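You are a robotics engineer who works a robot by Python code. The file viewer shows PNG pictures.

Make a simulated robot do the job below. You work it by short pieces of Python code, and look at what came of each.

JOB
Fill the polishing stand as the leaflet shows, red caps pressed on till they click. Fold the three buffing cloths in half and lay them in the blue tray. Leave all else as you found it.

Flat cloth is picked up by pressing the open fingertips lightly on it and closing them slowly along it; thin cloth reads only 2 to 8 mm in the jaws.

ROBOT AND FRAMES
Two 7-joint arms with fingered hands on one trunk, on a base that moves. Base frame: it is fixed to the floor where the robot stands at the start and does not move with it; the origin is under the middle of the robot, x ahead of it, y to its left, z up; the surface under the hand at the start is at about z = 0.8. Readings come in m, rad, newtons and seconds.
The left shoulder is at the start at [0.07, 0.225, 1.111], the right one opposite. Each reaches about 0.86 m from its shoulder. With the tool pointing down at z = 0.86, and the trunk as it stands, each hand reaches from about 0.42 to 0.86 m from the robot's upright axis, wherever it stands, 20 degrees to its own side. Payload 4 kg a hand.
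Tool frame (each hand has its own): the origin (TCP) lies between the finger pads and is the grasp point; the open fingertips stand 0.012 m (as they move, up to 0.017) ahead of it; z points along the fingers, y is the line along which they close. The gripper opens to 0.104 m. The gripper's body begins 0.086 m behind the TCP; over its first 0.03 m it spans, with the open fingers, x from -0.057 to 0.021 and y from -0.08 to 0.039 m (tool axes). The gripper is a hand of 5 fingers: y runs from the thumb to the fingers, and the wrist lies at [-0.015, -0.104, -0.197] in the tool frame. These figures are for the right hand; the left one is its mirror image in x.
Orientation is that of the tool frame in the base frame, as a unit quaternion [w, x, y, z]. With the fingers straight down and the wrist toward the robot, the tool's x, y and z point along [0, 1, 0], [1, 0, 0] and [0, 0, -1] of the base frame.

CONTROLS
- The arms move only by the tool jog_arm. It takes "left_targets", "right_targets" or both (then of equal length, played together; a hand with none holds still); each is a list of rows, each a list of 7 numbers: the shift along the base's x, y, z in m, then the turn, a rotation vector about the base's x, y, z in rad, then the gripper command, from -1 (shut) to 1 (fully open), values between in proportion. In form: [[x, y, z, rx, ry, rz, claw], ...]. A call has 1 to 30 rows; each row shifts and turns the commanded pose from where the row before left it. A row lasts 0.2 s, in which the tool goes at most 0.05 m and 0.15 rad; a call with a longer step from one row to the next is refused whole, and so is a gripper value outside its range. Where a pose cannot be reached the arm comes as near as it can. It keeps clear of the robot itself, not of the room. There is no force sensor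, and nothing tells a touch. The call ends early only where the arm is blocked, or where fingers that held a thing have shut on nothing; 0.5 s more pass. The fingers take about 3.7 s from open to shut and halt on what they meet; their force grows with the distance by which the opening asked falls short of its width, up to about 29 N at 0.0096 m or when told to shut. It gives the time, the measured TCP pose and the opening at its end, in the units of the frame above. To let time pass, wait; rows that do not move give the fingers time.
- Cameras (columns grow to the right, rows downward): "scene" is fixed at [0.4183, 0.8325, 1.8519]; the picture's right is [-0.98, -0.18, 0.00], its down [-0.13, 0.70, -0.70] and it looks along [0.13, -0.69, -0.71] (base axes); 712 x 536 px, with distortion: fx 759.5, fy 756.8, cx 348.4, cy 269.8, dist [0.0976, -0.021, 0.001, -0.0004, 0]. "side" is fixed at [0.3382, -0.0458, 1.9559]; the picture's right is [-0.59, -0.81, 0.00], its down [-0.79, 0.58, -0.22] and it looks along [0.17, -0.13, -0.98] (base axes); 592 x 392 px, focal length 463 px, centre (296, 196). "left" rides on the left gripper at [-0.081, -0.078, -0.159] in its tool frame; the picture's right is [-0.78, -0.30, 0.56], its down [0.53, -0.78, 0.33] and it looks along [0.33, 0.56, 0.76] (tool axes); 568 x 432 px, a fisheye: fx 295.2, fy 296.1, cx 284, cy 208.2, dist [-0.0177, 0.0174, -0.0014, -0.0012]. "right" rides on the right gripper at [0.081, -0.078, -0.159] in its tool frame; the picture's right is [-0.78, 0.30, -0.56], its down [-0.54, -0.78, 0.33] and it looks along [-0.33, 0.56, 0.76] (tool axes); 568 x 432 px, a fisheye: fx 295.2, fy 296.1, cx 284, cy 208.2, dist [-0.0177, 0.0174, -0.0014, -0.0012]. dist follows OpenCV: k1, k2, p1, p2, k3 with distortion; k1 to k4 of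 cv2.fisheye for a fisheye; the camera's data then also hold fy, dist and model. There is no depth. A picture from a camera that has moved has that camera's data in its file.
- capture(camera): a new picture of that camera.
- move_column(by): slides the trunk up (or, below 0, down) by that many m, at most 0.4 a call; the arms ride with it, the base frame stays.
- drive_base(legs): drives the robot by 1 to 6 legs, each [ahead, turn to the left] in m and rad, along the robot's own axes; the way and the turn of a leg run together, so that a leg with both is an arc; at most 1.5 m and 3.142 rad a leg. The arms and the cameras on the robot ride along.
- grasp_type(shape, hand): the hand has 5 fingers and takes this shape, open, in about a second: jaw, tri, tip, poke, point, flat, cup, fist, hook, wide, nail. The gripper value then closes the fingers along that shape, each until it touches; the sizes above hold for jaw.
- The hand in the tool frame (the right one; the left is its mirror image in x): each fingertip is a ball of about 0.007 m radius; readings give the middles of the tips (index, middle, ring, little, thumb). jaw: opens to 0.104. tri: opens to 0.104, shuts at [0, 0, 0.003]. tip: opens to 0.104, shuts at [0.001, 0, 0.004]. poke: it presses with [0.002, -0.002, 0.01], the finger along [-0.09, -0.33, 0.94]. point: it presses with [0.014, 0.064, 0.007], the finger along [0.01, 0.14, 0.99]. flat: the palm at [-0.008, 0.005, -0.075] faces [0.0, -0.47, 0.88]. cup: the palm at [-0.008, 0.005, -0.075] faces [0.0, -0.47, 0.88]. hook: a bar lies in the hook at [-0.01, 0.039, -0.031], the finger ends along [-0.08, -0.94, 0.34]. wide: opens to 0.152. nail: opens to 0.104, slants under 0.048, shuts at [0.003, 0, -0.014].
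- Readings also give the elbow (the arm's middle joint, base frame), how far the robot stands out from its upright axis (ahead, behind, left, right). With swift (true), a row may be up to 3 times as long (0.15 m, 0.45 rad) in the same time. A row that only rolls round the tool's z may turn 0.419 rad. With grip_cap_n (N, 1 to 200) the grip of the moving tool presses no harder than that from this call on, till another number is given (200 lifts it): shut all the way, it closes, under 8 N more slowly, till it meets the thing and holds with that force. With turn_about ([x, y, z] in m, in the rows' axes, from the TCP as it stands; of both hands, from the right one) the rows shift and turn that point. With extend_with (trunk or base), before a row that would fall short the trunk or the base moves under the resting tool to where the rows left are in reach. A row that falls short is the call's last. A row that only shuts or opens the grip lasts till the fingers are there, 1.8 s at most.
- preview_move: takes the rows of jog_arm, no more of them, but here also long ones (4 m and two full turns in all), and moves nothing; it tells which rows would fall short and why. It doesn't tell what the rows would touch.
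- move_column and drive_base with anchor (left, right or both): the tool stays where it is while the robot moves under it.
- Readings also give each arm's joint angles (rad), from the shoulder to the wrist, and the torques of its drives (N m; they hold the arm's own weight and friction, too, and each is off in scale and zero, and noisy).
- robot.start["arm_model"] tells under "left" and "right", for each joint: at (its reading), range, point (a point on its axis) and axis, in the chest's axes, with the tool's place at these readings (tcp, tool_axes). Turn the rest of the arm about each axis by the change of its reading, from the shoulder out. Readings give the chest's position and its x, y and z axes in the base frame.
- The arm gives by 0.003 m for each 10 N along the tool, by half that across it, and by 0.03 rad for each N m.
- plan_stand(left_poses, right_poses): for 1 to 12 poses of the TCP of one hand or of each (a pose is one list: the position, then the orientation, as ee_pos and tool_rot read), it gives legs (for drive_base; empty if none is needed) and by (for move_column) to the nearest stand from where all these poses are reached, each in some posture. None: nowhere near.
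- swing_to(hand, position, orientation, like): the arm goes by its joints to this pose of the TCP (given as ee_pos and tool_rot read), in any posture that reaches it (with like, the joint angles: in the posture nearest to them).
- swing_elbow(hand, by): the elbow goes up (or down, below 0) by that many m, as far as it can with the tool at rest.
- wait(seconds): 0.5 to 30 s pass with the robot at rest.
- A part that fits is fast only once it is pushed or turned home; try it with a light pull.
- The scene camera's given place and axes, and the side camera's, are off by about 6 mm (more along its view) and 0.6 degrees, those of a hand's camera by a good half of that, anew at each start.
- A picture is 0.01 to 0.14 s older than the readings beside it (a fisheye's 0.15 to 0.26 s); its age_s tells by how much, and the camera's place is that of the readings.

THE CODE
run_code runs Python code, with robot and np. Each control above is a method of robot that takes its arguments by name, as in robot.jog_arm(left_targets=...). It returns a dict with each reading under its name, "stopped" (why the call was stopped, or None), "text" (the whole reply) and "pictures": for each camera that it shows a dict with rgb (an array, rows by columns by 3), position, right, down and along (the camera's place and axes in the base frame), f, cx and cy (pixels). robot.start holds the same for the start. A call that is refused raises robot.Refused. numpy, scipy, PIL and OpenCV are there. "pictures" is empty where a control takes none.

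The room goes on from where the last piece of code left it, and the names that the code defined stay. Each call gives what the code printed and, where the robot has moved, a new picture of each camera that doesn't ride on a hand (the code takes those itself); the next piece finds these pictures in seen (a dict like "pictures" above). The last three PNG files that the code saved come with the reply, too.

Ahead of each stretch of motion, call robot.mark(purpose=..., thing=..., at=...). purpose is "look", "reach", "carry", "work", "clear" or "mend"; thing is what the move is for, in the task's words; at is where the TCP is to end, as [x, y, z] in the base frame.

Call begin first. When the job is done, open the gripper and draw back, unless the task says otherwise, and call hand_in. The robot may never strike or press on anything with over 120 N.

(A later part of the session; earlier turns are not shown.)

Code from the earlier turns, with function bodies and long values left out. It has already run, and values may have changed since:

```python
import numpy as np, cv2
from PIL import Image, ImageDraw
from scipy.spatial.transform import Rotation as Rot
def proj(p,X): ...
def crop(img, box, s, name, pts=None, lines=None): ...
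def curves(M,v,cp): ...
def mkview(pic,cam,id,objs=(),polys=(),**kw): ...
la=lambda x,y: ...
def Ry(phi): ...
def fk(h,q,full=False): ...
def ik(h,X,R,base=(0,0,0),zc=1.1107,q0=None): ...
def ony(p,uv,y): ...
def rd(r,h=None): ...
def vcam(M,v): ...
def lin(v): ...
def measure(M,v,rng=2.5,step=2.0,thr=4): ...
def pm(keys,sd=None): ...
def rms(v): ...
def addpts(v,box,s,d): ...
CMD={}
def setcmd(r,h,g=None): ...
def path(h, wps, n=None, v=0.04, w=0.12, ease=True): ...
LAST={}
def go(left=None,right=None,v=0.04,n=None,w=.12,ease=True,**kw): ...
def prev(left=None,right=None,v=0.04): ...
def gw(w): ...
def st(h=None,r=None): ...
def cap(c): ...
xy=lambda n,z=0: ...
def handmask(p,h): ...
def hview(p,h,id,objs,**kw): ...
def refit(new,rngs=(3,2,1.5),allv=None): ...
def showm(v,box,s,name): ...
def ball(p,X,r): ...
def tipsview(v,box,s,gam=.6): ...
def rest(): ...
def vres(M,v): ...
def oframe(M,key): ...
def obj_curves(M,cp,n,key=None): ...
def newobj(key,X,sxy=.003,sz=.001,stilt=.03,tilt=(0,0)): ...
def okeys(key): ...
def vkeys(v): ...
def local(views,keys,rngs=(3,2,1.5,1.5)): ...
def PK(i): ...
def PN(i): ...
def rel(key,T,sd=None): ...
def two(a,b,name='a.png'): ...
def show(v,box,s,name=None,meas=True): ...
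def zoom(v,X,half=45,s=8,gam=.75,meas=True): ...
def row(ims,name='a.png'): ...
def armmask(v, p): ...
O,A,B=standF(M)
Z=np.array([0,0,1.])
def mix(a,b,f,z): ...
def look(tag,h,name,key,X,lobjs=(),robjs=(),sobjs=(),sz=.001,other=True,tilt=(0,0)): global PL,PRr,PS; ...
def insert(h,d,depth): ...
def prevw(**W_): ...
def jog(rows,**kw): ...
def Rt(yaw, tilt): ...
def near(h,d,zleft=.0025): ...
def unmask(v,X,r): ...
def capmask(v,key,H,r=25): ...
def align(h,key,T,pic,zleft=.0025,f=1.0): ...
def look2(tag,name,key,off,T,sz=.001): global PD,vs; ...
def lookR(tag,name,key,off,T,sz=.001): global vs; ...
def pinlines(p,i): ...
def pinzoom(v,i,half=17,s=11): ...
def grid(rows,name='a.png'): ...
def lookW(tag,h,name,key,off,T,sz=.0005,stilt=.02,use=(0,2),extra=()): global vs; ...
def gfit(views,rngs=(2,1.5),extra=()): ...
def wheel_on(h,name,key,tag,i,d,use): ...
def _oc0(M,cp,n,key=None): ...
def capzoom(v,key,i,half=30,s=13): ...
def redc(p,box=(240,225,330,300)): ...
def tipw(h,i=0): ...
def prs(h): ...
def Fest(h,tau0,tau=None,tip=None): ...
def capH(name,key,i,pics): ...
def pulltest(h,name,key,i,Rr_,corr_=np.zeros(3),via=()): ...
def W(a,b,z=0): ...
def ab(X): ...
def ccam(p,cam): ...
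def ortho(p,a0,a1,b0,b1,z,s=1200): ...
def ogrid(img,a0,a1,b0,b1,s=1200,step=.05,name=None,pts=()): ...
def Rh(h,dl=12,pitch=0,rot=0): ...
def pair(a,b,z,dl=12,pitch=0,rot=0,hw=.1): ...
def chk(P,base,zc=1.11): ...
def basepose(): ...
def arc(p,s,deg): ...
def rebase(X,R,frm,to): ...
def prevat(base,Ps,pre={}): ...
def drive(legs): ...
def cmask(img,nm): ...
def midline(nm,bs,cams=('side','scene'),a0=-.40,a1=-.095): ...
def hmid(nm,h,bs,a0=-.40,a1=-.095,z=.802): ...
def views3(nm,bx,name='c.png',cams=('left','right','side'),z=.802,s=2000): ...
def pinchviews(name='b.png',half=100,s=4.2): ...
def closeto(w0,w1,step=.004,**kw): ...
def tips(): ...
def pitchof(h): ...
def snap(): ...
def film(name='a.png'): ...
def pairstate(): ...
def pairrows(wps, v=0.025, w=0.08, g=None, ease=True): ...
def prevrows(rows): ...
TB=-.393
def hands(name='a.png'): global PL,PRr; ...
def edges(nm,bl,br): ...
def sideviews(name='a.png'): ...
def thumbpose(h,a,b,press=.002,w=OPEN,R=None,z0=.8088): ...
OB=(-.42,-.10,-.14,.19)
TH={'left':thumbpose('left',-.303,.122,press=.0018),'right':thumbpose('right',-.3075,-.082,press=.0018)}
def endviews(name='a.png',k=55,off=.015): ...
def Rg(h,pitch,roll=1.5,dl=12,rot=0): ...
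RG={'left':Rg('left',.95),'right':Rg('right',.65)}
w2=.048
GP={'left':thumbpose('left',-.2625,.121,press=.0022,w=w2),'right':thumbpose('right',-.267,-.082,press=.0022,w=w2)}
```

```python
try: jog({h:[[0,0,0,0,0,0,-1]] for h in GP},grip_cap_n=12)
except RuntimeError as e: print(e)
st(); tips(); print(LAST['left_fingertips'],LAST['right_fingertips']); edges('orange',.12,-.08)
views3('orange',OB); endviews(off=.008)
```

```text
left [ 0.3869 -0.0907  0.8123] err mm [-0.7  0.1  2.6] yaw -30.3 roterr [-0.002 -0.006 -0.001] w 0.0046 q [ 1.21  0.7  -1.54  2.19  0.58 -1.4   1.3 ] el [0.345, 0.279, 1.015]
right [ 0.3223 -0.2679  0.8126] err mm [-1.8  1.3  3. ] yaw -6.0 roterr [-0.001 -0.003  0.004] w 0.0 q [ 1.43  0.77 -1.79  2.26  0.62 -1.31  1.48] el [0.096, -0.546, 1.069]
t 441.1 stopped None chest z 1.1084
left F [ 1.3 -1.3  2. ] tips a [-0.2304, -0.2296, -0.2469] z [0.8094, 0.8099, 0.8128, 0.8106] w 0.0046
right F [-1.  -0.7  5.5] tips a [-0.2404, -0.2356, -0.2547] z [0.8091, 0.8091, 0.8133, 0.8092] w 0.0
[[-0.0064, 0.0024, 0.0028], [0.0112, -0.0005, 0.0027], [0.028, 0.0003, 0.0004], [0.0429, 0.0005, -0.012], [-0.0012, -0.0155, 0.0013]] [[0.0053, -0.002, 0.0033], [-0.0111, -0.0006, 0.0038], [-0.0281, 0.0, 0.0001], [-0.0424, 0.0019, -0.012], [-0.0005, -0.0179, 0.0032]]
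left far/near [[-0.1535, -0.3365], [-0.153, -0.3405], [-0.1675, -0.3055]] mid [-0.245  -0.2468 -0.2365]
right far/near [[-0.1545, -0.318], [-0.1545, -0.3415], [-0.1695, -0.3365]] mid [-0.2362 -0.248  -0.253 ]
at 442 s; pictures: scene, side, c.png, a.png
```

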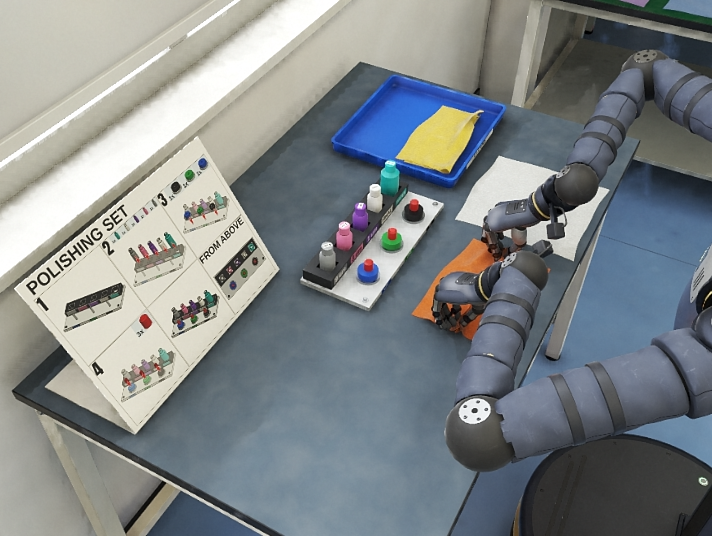

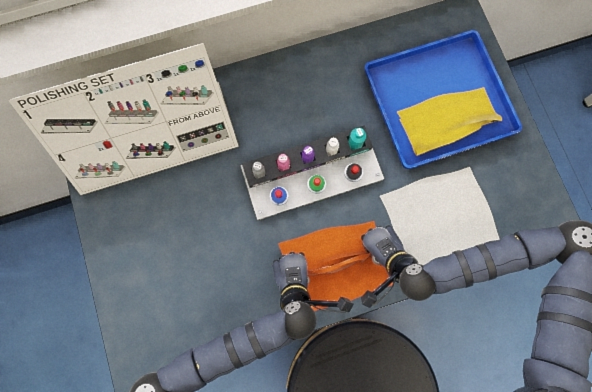

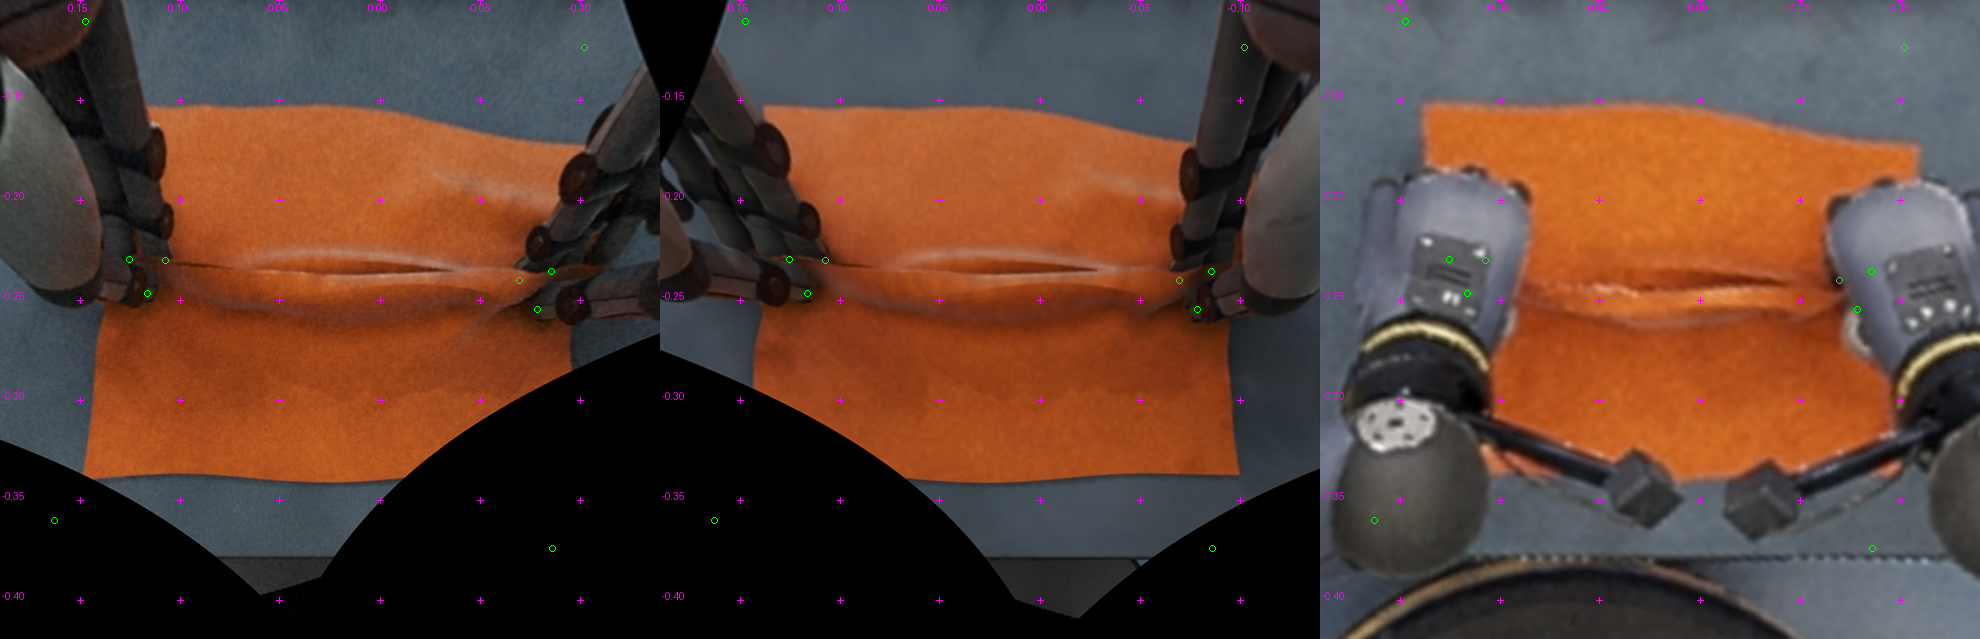

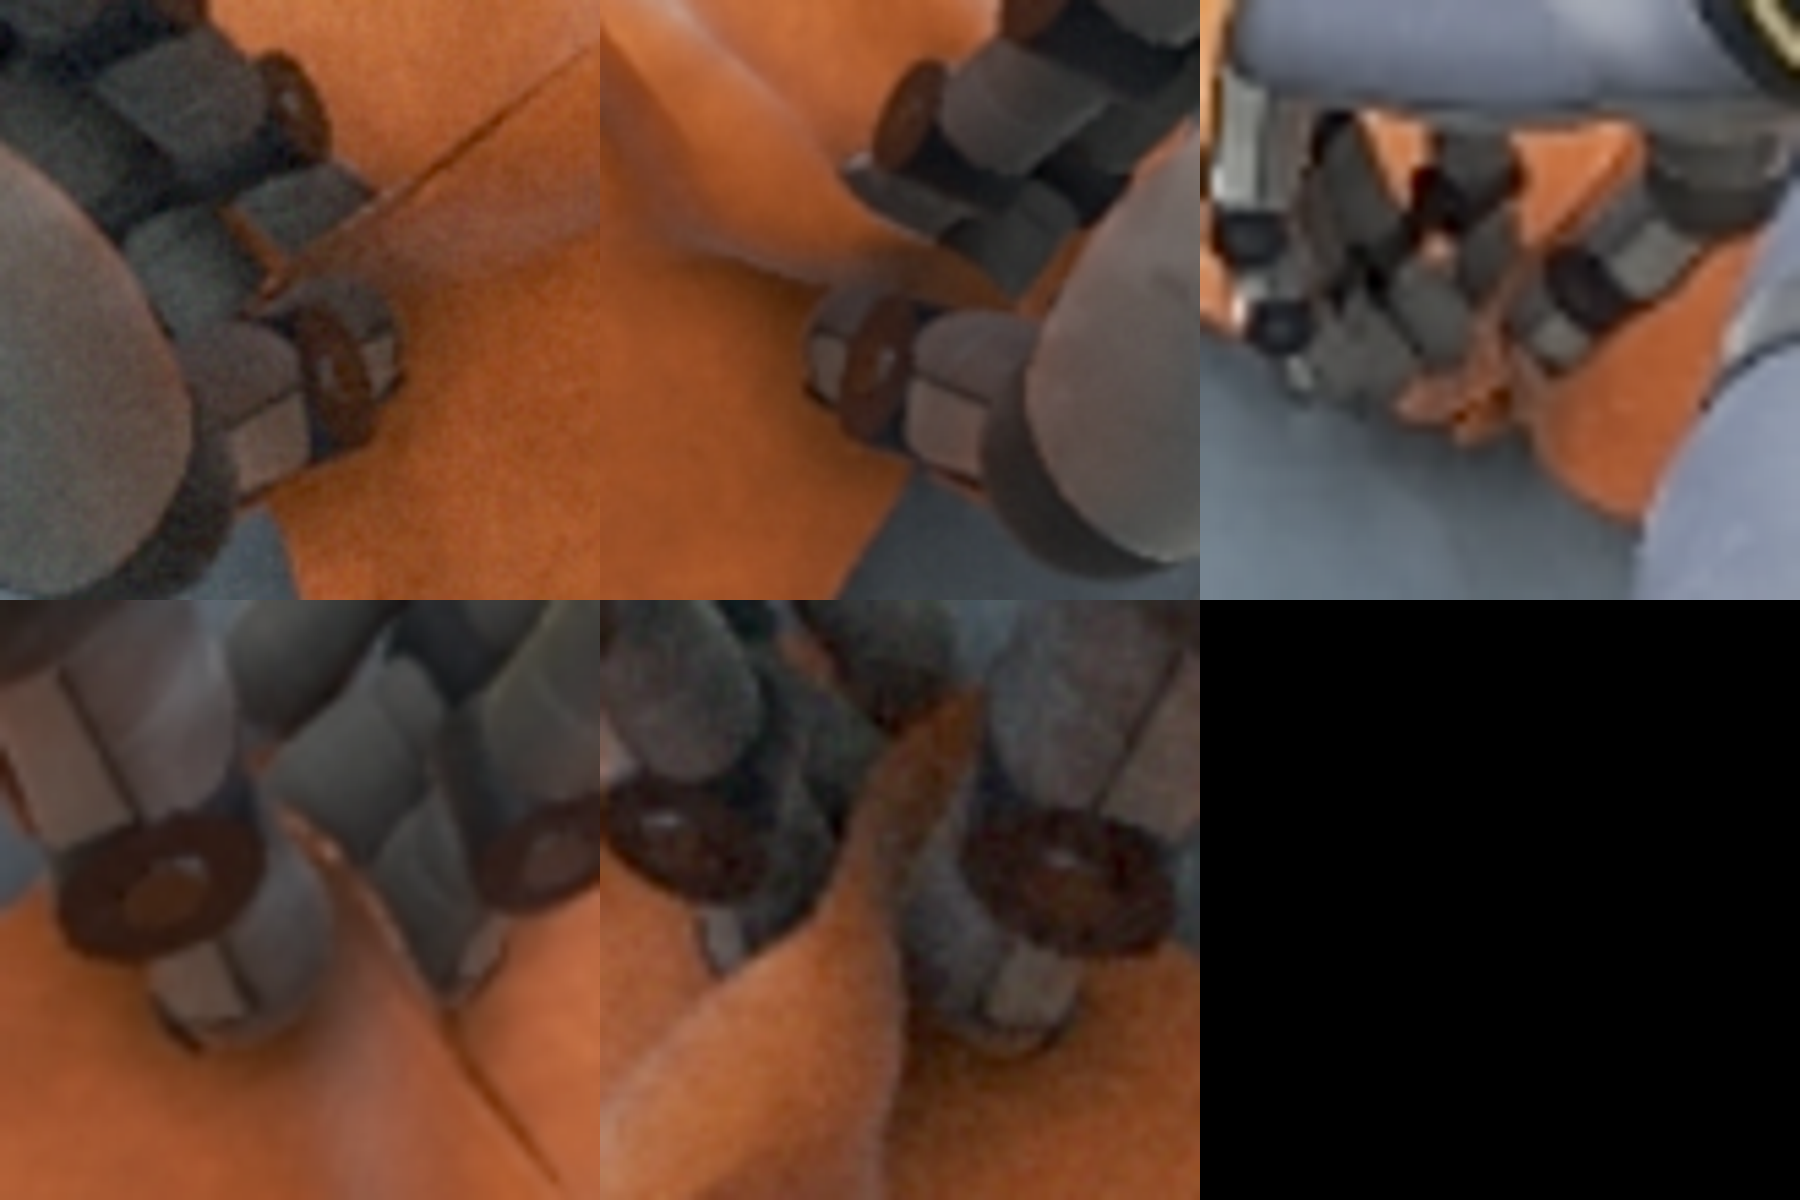

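```python
UP={'left':W(-.232,.115,.93),'right':W(-.235,-.076,.93)}
robot.mark(purpose='work',thing='orange buffing cloth',at=UP['right'].tolist())
try:
    go(**{h:[(GP[h]+.025*Z,None,None)] for h in GP},v=.005,grip_cap_n=14); print(LAST['left_width'],LAST['right_width'])
except RuntimeError as e: print(e)
st(); print(LAST['left_fingertips'],LAST['right_fingertips']);edges('orange',.12,-.08)
views3('orange',OB); endviews(off=.008)
```

```text
0.0 0.0
left [ 0.3869 -0.0899  0.8341] err mm [-0.7  0.9 -0.6] yaw -30.3 roterr [-0.001 -0.003 -0.001] w 0.0 q [ 1.24  0.7  -1.5   2.22  0.64 -1.44  1.29] el [0.348, 0.279, 1.025]
right [ 0.3239 -0.2686  0.8351] err mm [-0.2  0.6  0.5] yaw -6.2 roterr [ 0.001 -0.002  0.001] w 0.0 q [ 1.48  0.78 -1.77  2.28  0.69 -1.33  1.46] el [0.096, -0.548, 1.084]
t 443.2 stopped None chest z 1.1086
[[-0.0023, 0.0005, 0.0028], [0.0116, -0.0012, 0.004], [0.028, 0.0003, 0.0004], [0.0429, 0.0005, -0.012], [-0.0013, -0.0141, 0.0021]] [[0.0024, -0.0019, 0.0022], [-0.0107, -0.0005, 0.0041], [-0.0281, 0.0, 0.0001], [-0.0424, 0.0019, -0.012], [-0.0006, -0.0171, 0.003]]
left far/near [[-0.16, -0.3325], [-0.1585, -0.3335], [-0.1735, -0.3115]] mid [-0.2463 -0.246  -0.2425]
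right far/near [[-0.16, -0.323], [-0.158, -0.3335], [-0.173, -0.328]] mid [-0.2415 -0.2458 -0.2505]
at 443 s; pictures: scene, side, c.png, a.png
```

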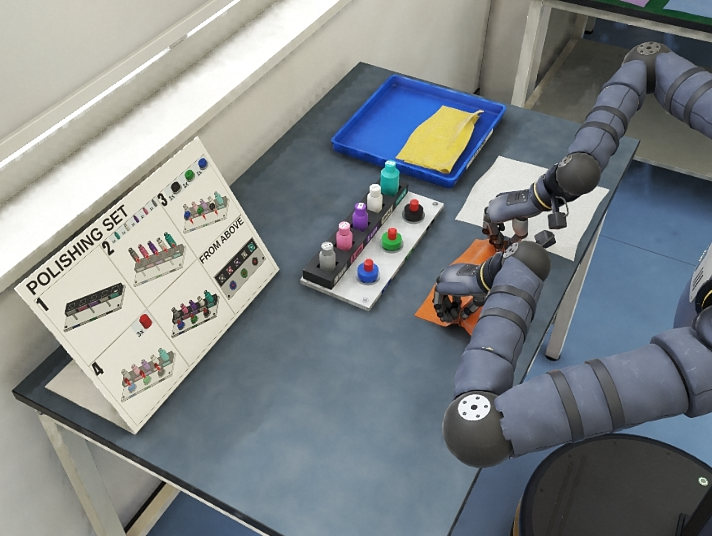

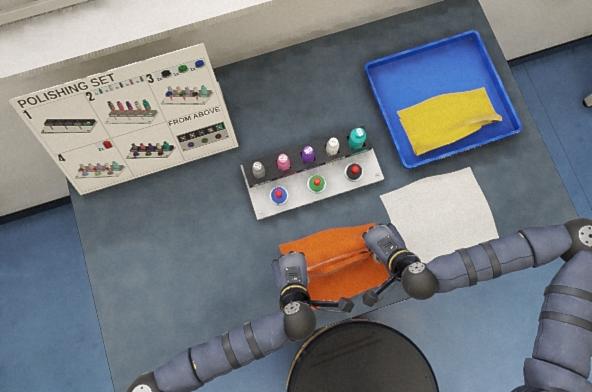

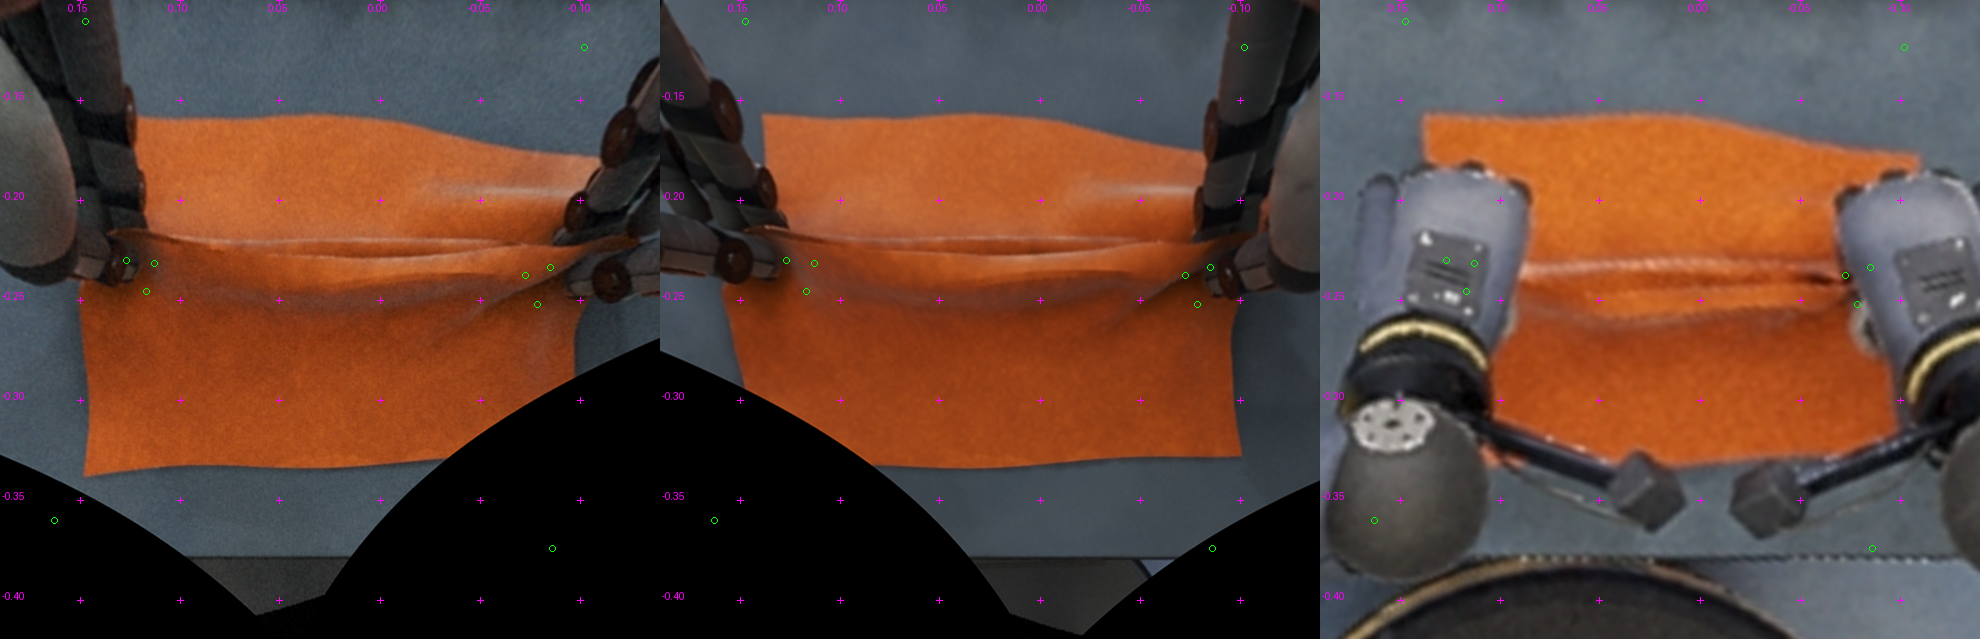

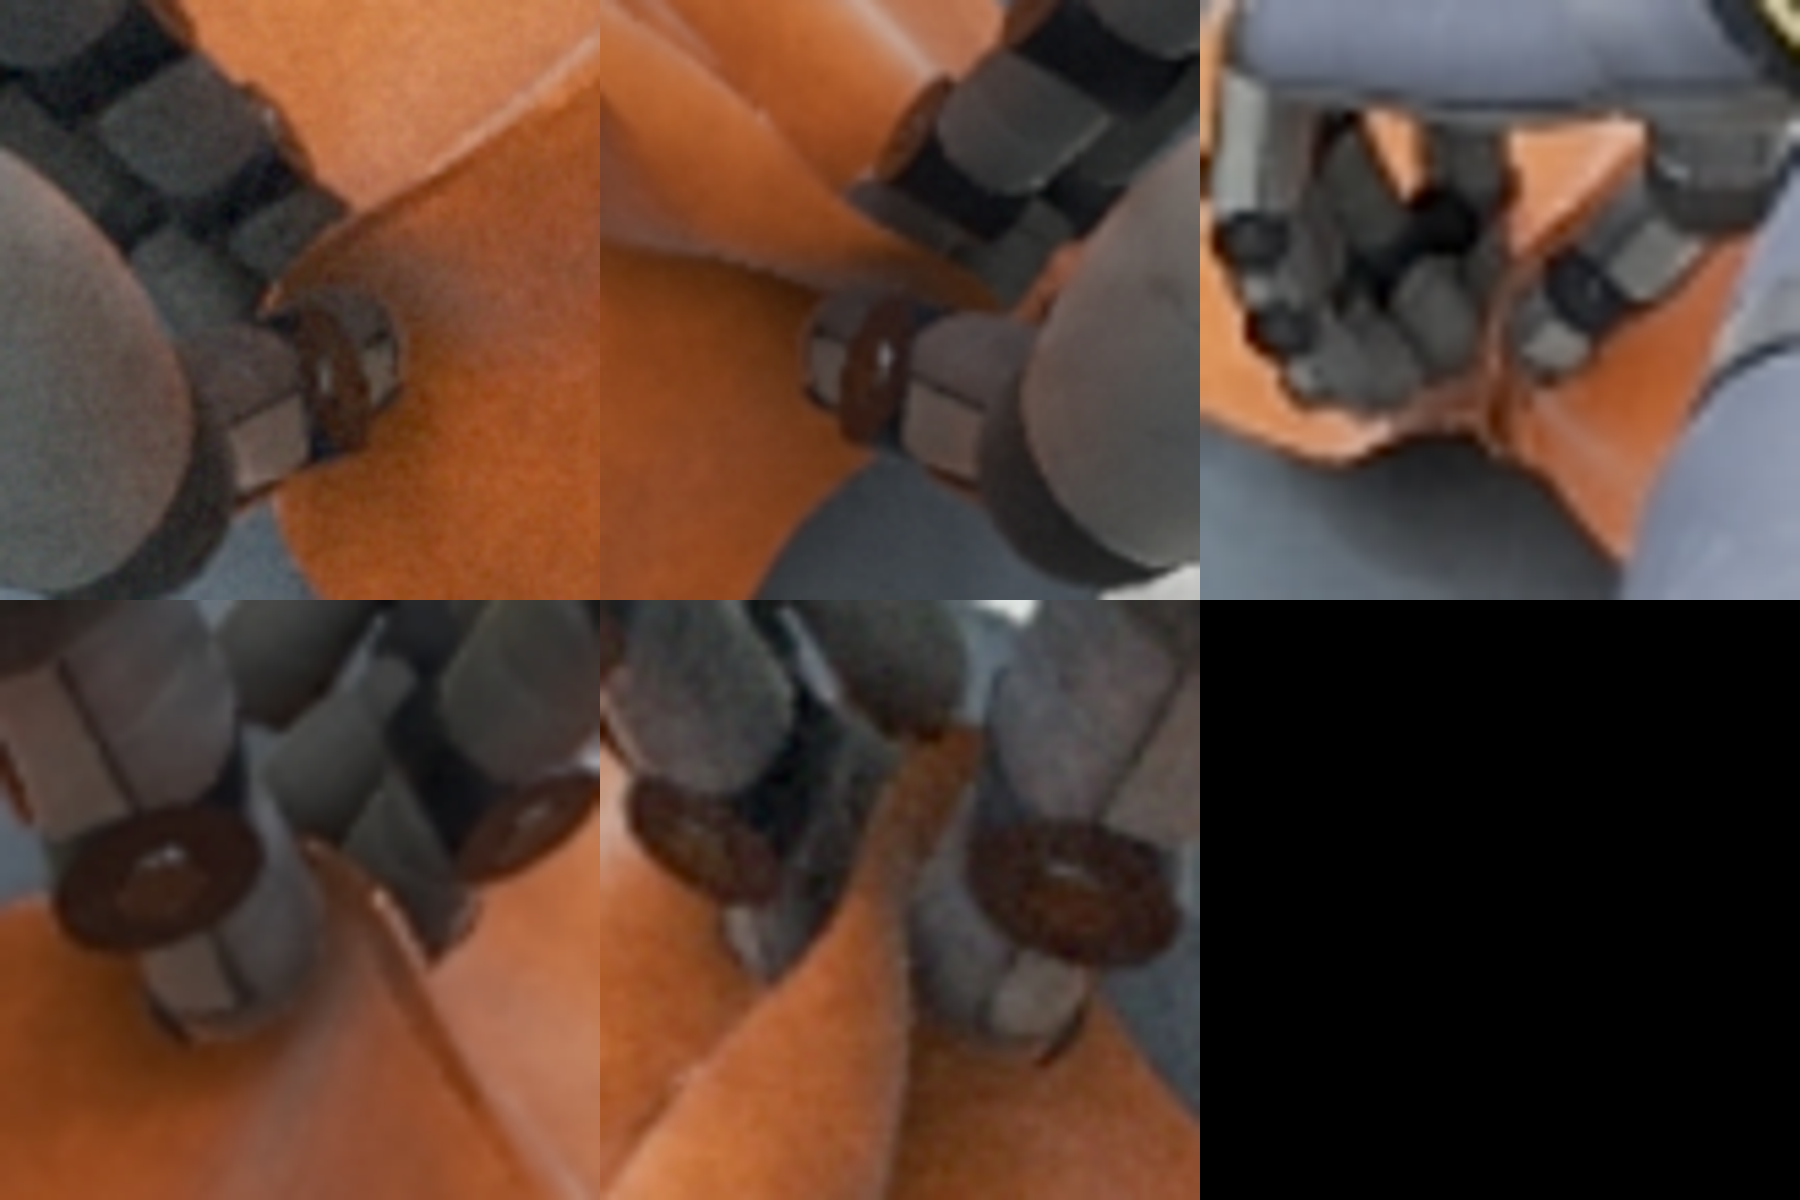

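```python
UP={h:GP[h]*[1,1,0]+.945*Z for h in GP}
try: go(**{h:[(UP[h],None,None)] for h in GP},v=.012)
except RuntimeError as e: print(e)
rest(); st(); print(LAST['left_fingertips'],LAST['right_fingertips'])
hands(); PS=cap('scene'); crop(PS['rgb'],(390,170,590,380),5,'b.png'); endviews('c.png',off=.008)
```

```text
left [ 0.3873 -0.0906  0.9449] err mm [-0.3  0.2 -0.1] yaw -30.2 roterr [-0.001 -0.003  0.001] w 0.0 q [ 1.46  0.68 -1.33  2.24  0.96 -1.58  1.24] el [0.362, 0.271, 1.083]
right [ 0.3235 -0.2686  0.9454] err mm [-0.6  0.6  0.4] yaw -6.2 roterr [ 0.001 -0.002  0.001] w 0.0 q [ 1.71  0.8  -1.59  2.31  1.05 -1.44  1.36] el [0.091, -0.551, 1.142]
t 446.3 stopped None chest z 1.1081
[[-0.0023, 0.0005, 0.0028], [0.0116, -0.0012, 0.004], [0.028, 0.0003, 0.0004], [0.0429, 0.0005, -0.012], [-0.0013, -0.0141, 0.0021]] [[0.0024, -0.0019, 0.0022], [-0.0111, -0.0021, 0.0043], [-0.0281, 0.0, 0.0001], [-0.0424, 0.0019, -0.012], [-0.0006, -0.0171, 0.003]]
at 449 s; pictures: scene, side, a.png, b.png, c.png
```

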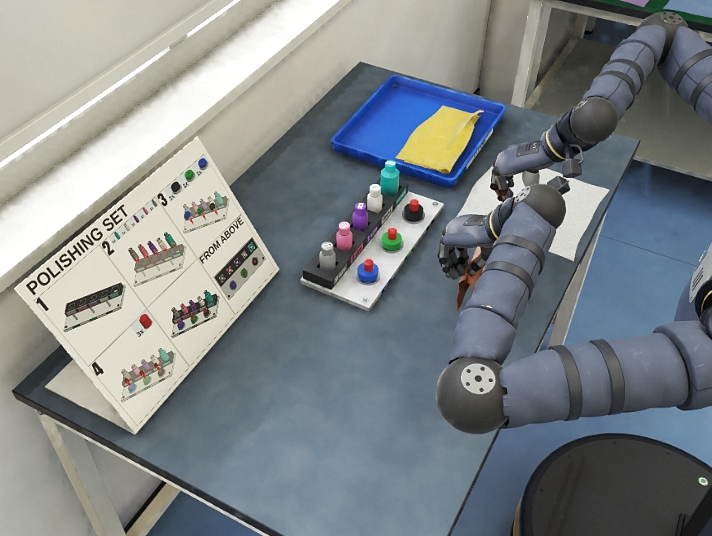

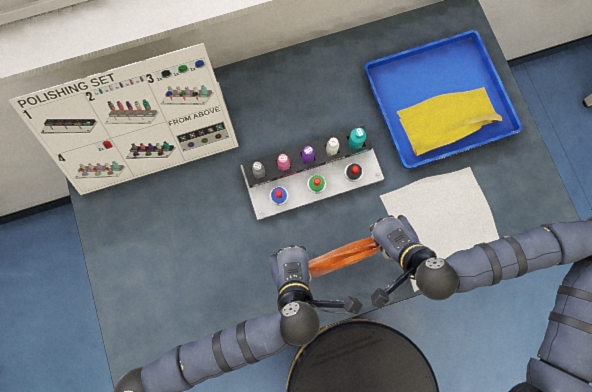

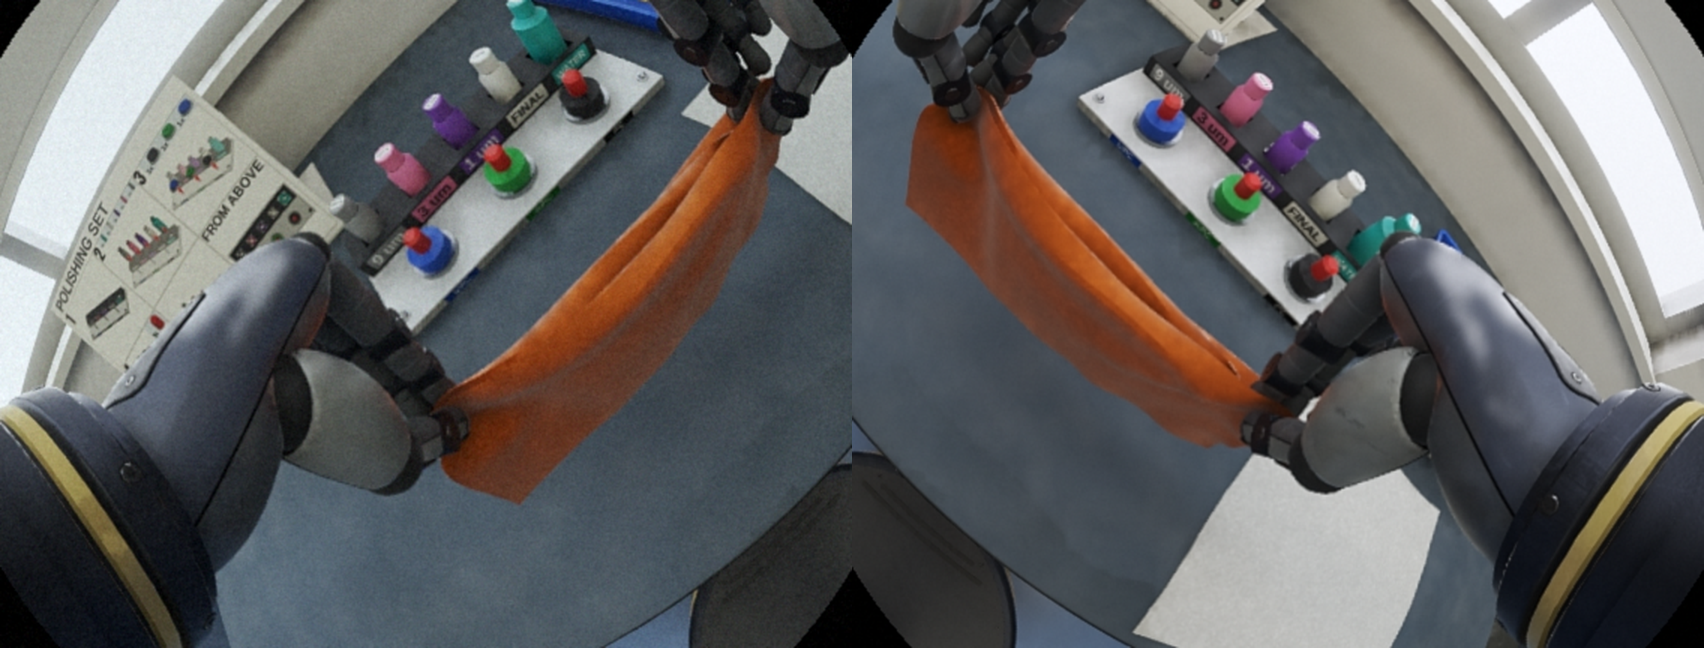

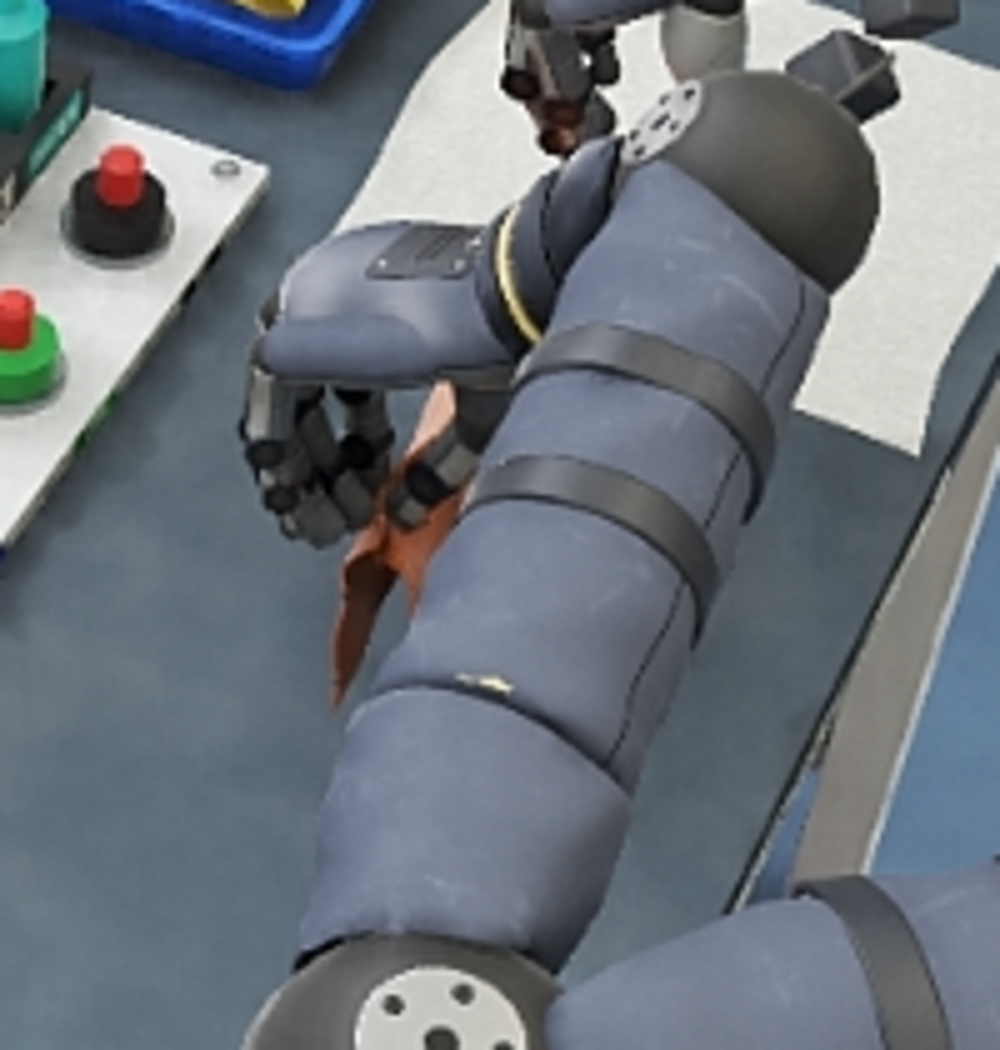

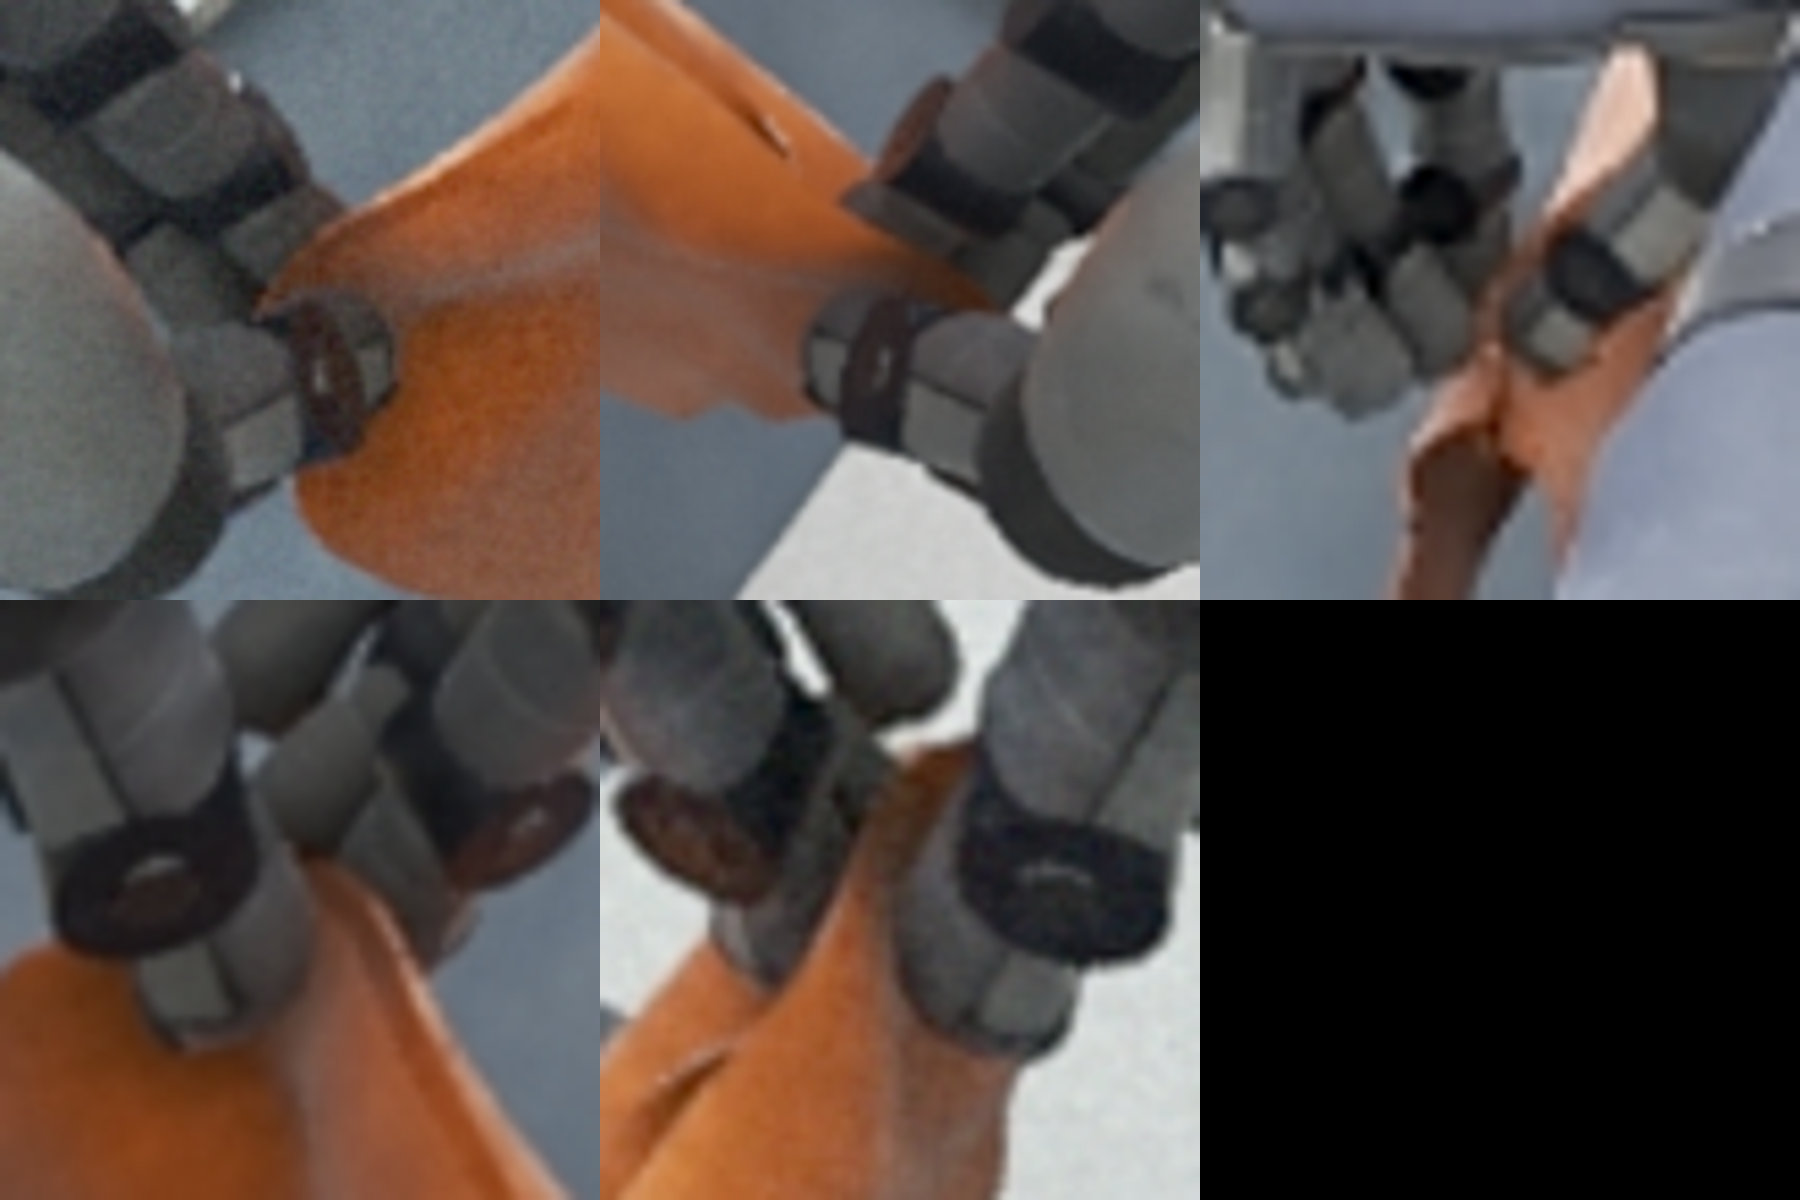

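```python
robot.mark(purpose='carry',thing='orange buffing cloth',at=W(.10,-.488,.832).tolist())
B2=basepose(); print(B2,arc(arc(B2,0,-62),.158,44))
go(**{h:[(CMD[h]['p']+.075*Z,None,None)] for h in GP},v=.025)
drive([(0,-62),(.158,44)]); st(); print(pairstate())
HW=pairstate()[5]; DL=12
wp=[(.04,-.30,1.02,-6,16,HW),(.165,TB+.005,.98,0,31,HW),(.19,TB,.935,0,33,HW)]
rows=pairrows(wp,v=.028); print(len(rows['left'])); prevrows(rows)
hands(); endviews('c.png',off=.008)
```

```text
(np.float64(-0.6923832576999229), np.float64(0.02665795708559086), np.float64(1.559459852802462)) (np.float64(-0.5716477687135817), np.float64(-0.06917498335784808), np.float64(-16.440540147197538))
base [ -0.572  -0.074 -16.431] stopped None
left [ 0.4311 -0.3632  1.0204] err mm [0. 0. 0.] yaw -48.4 roterr [0. 0. 0.] w 0.0 q [ 1.61  0.65 -1.23  2.18  1.16 -1.67  1.2 ] el [0.521, -0.022, 1.125]
right [ 0.3148 -0.513   1.0212] err mm [0. 0. 0.] yaw -24.2 roterr [0. 0. 0.] w 0.0 q [ 1.86  0.78 -1.48  2.25  1.28 -1.51  1.28] el [0.004, -0.703, 1.18]
t 456.0 stopped None chest z 1.1071
[ -0.136   -0.2203   1.0208 -19.5921   1.3331   0.0948]
18
every row is in reach
left fingertips at the last pose, as now bent (base frame): [[0.661, -0.617, 0.933], [0.664, -0.604, 0.932], [0.672, -0.59, 0.938], [0.674, -0.575, 0.95], [0.65, -0.61, 0.926]]
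right fingertips at the last pose, as now bent (base frame): [[0.599, -0.791, 0.932], [0.598, -0.805, 0.933], [0.596, -0.822, 0.938], [0.589, -0.833, 0.951], [0.587, -0.794, 0.923]]
at 459 s; pictures: scene, side, a.png, c.png
```

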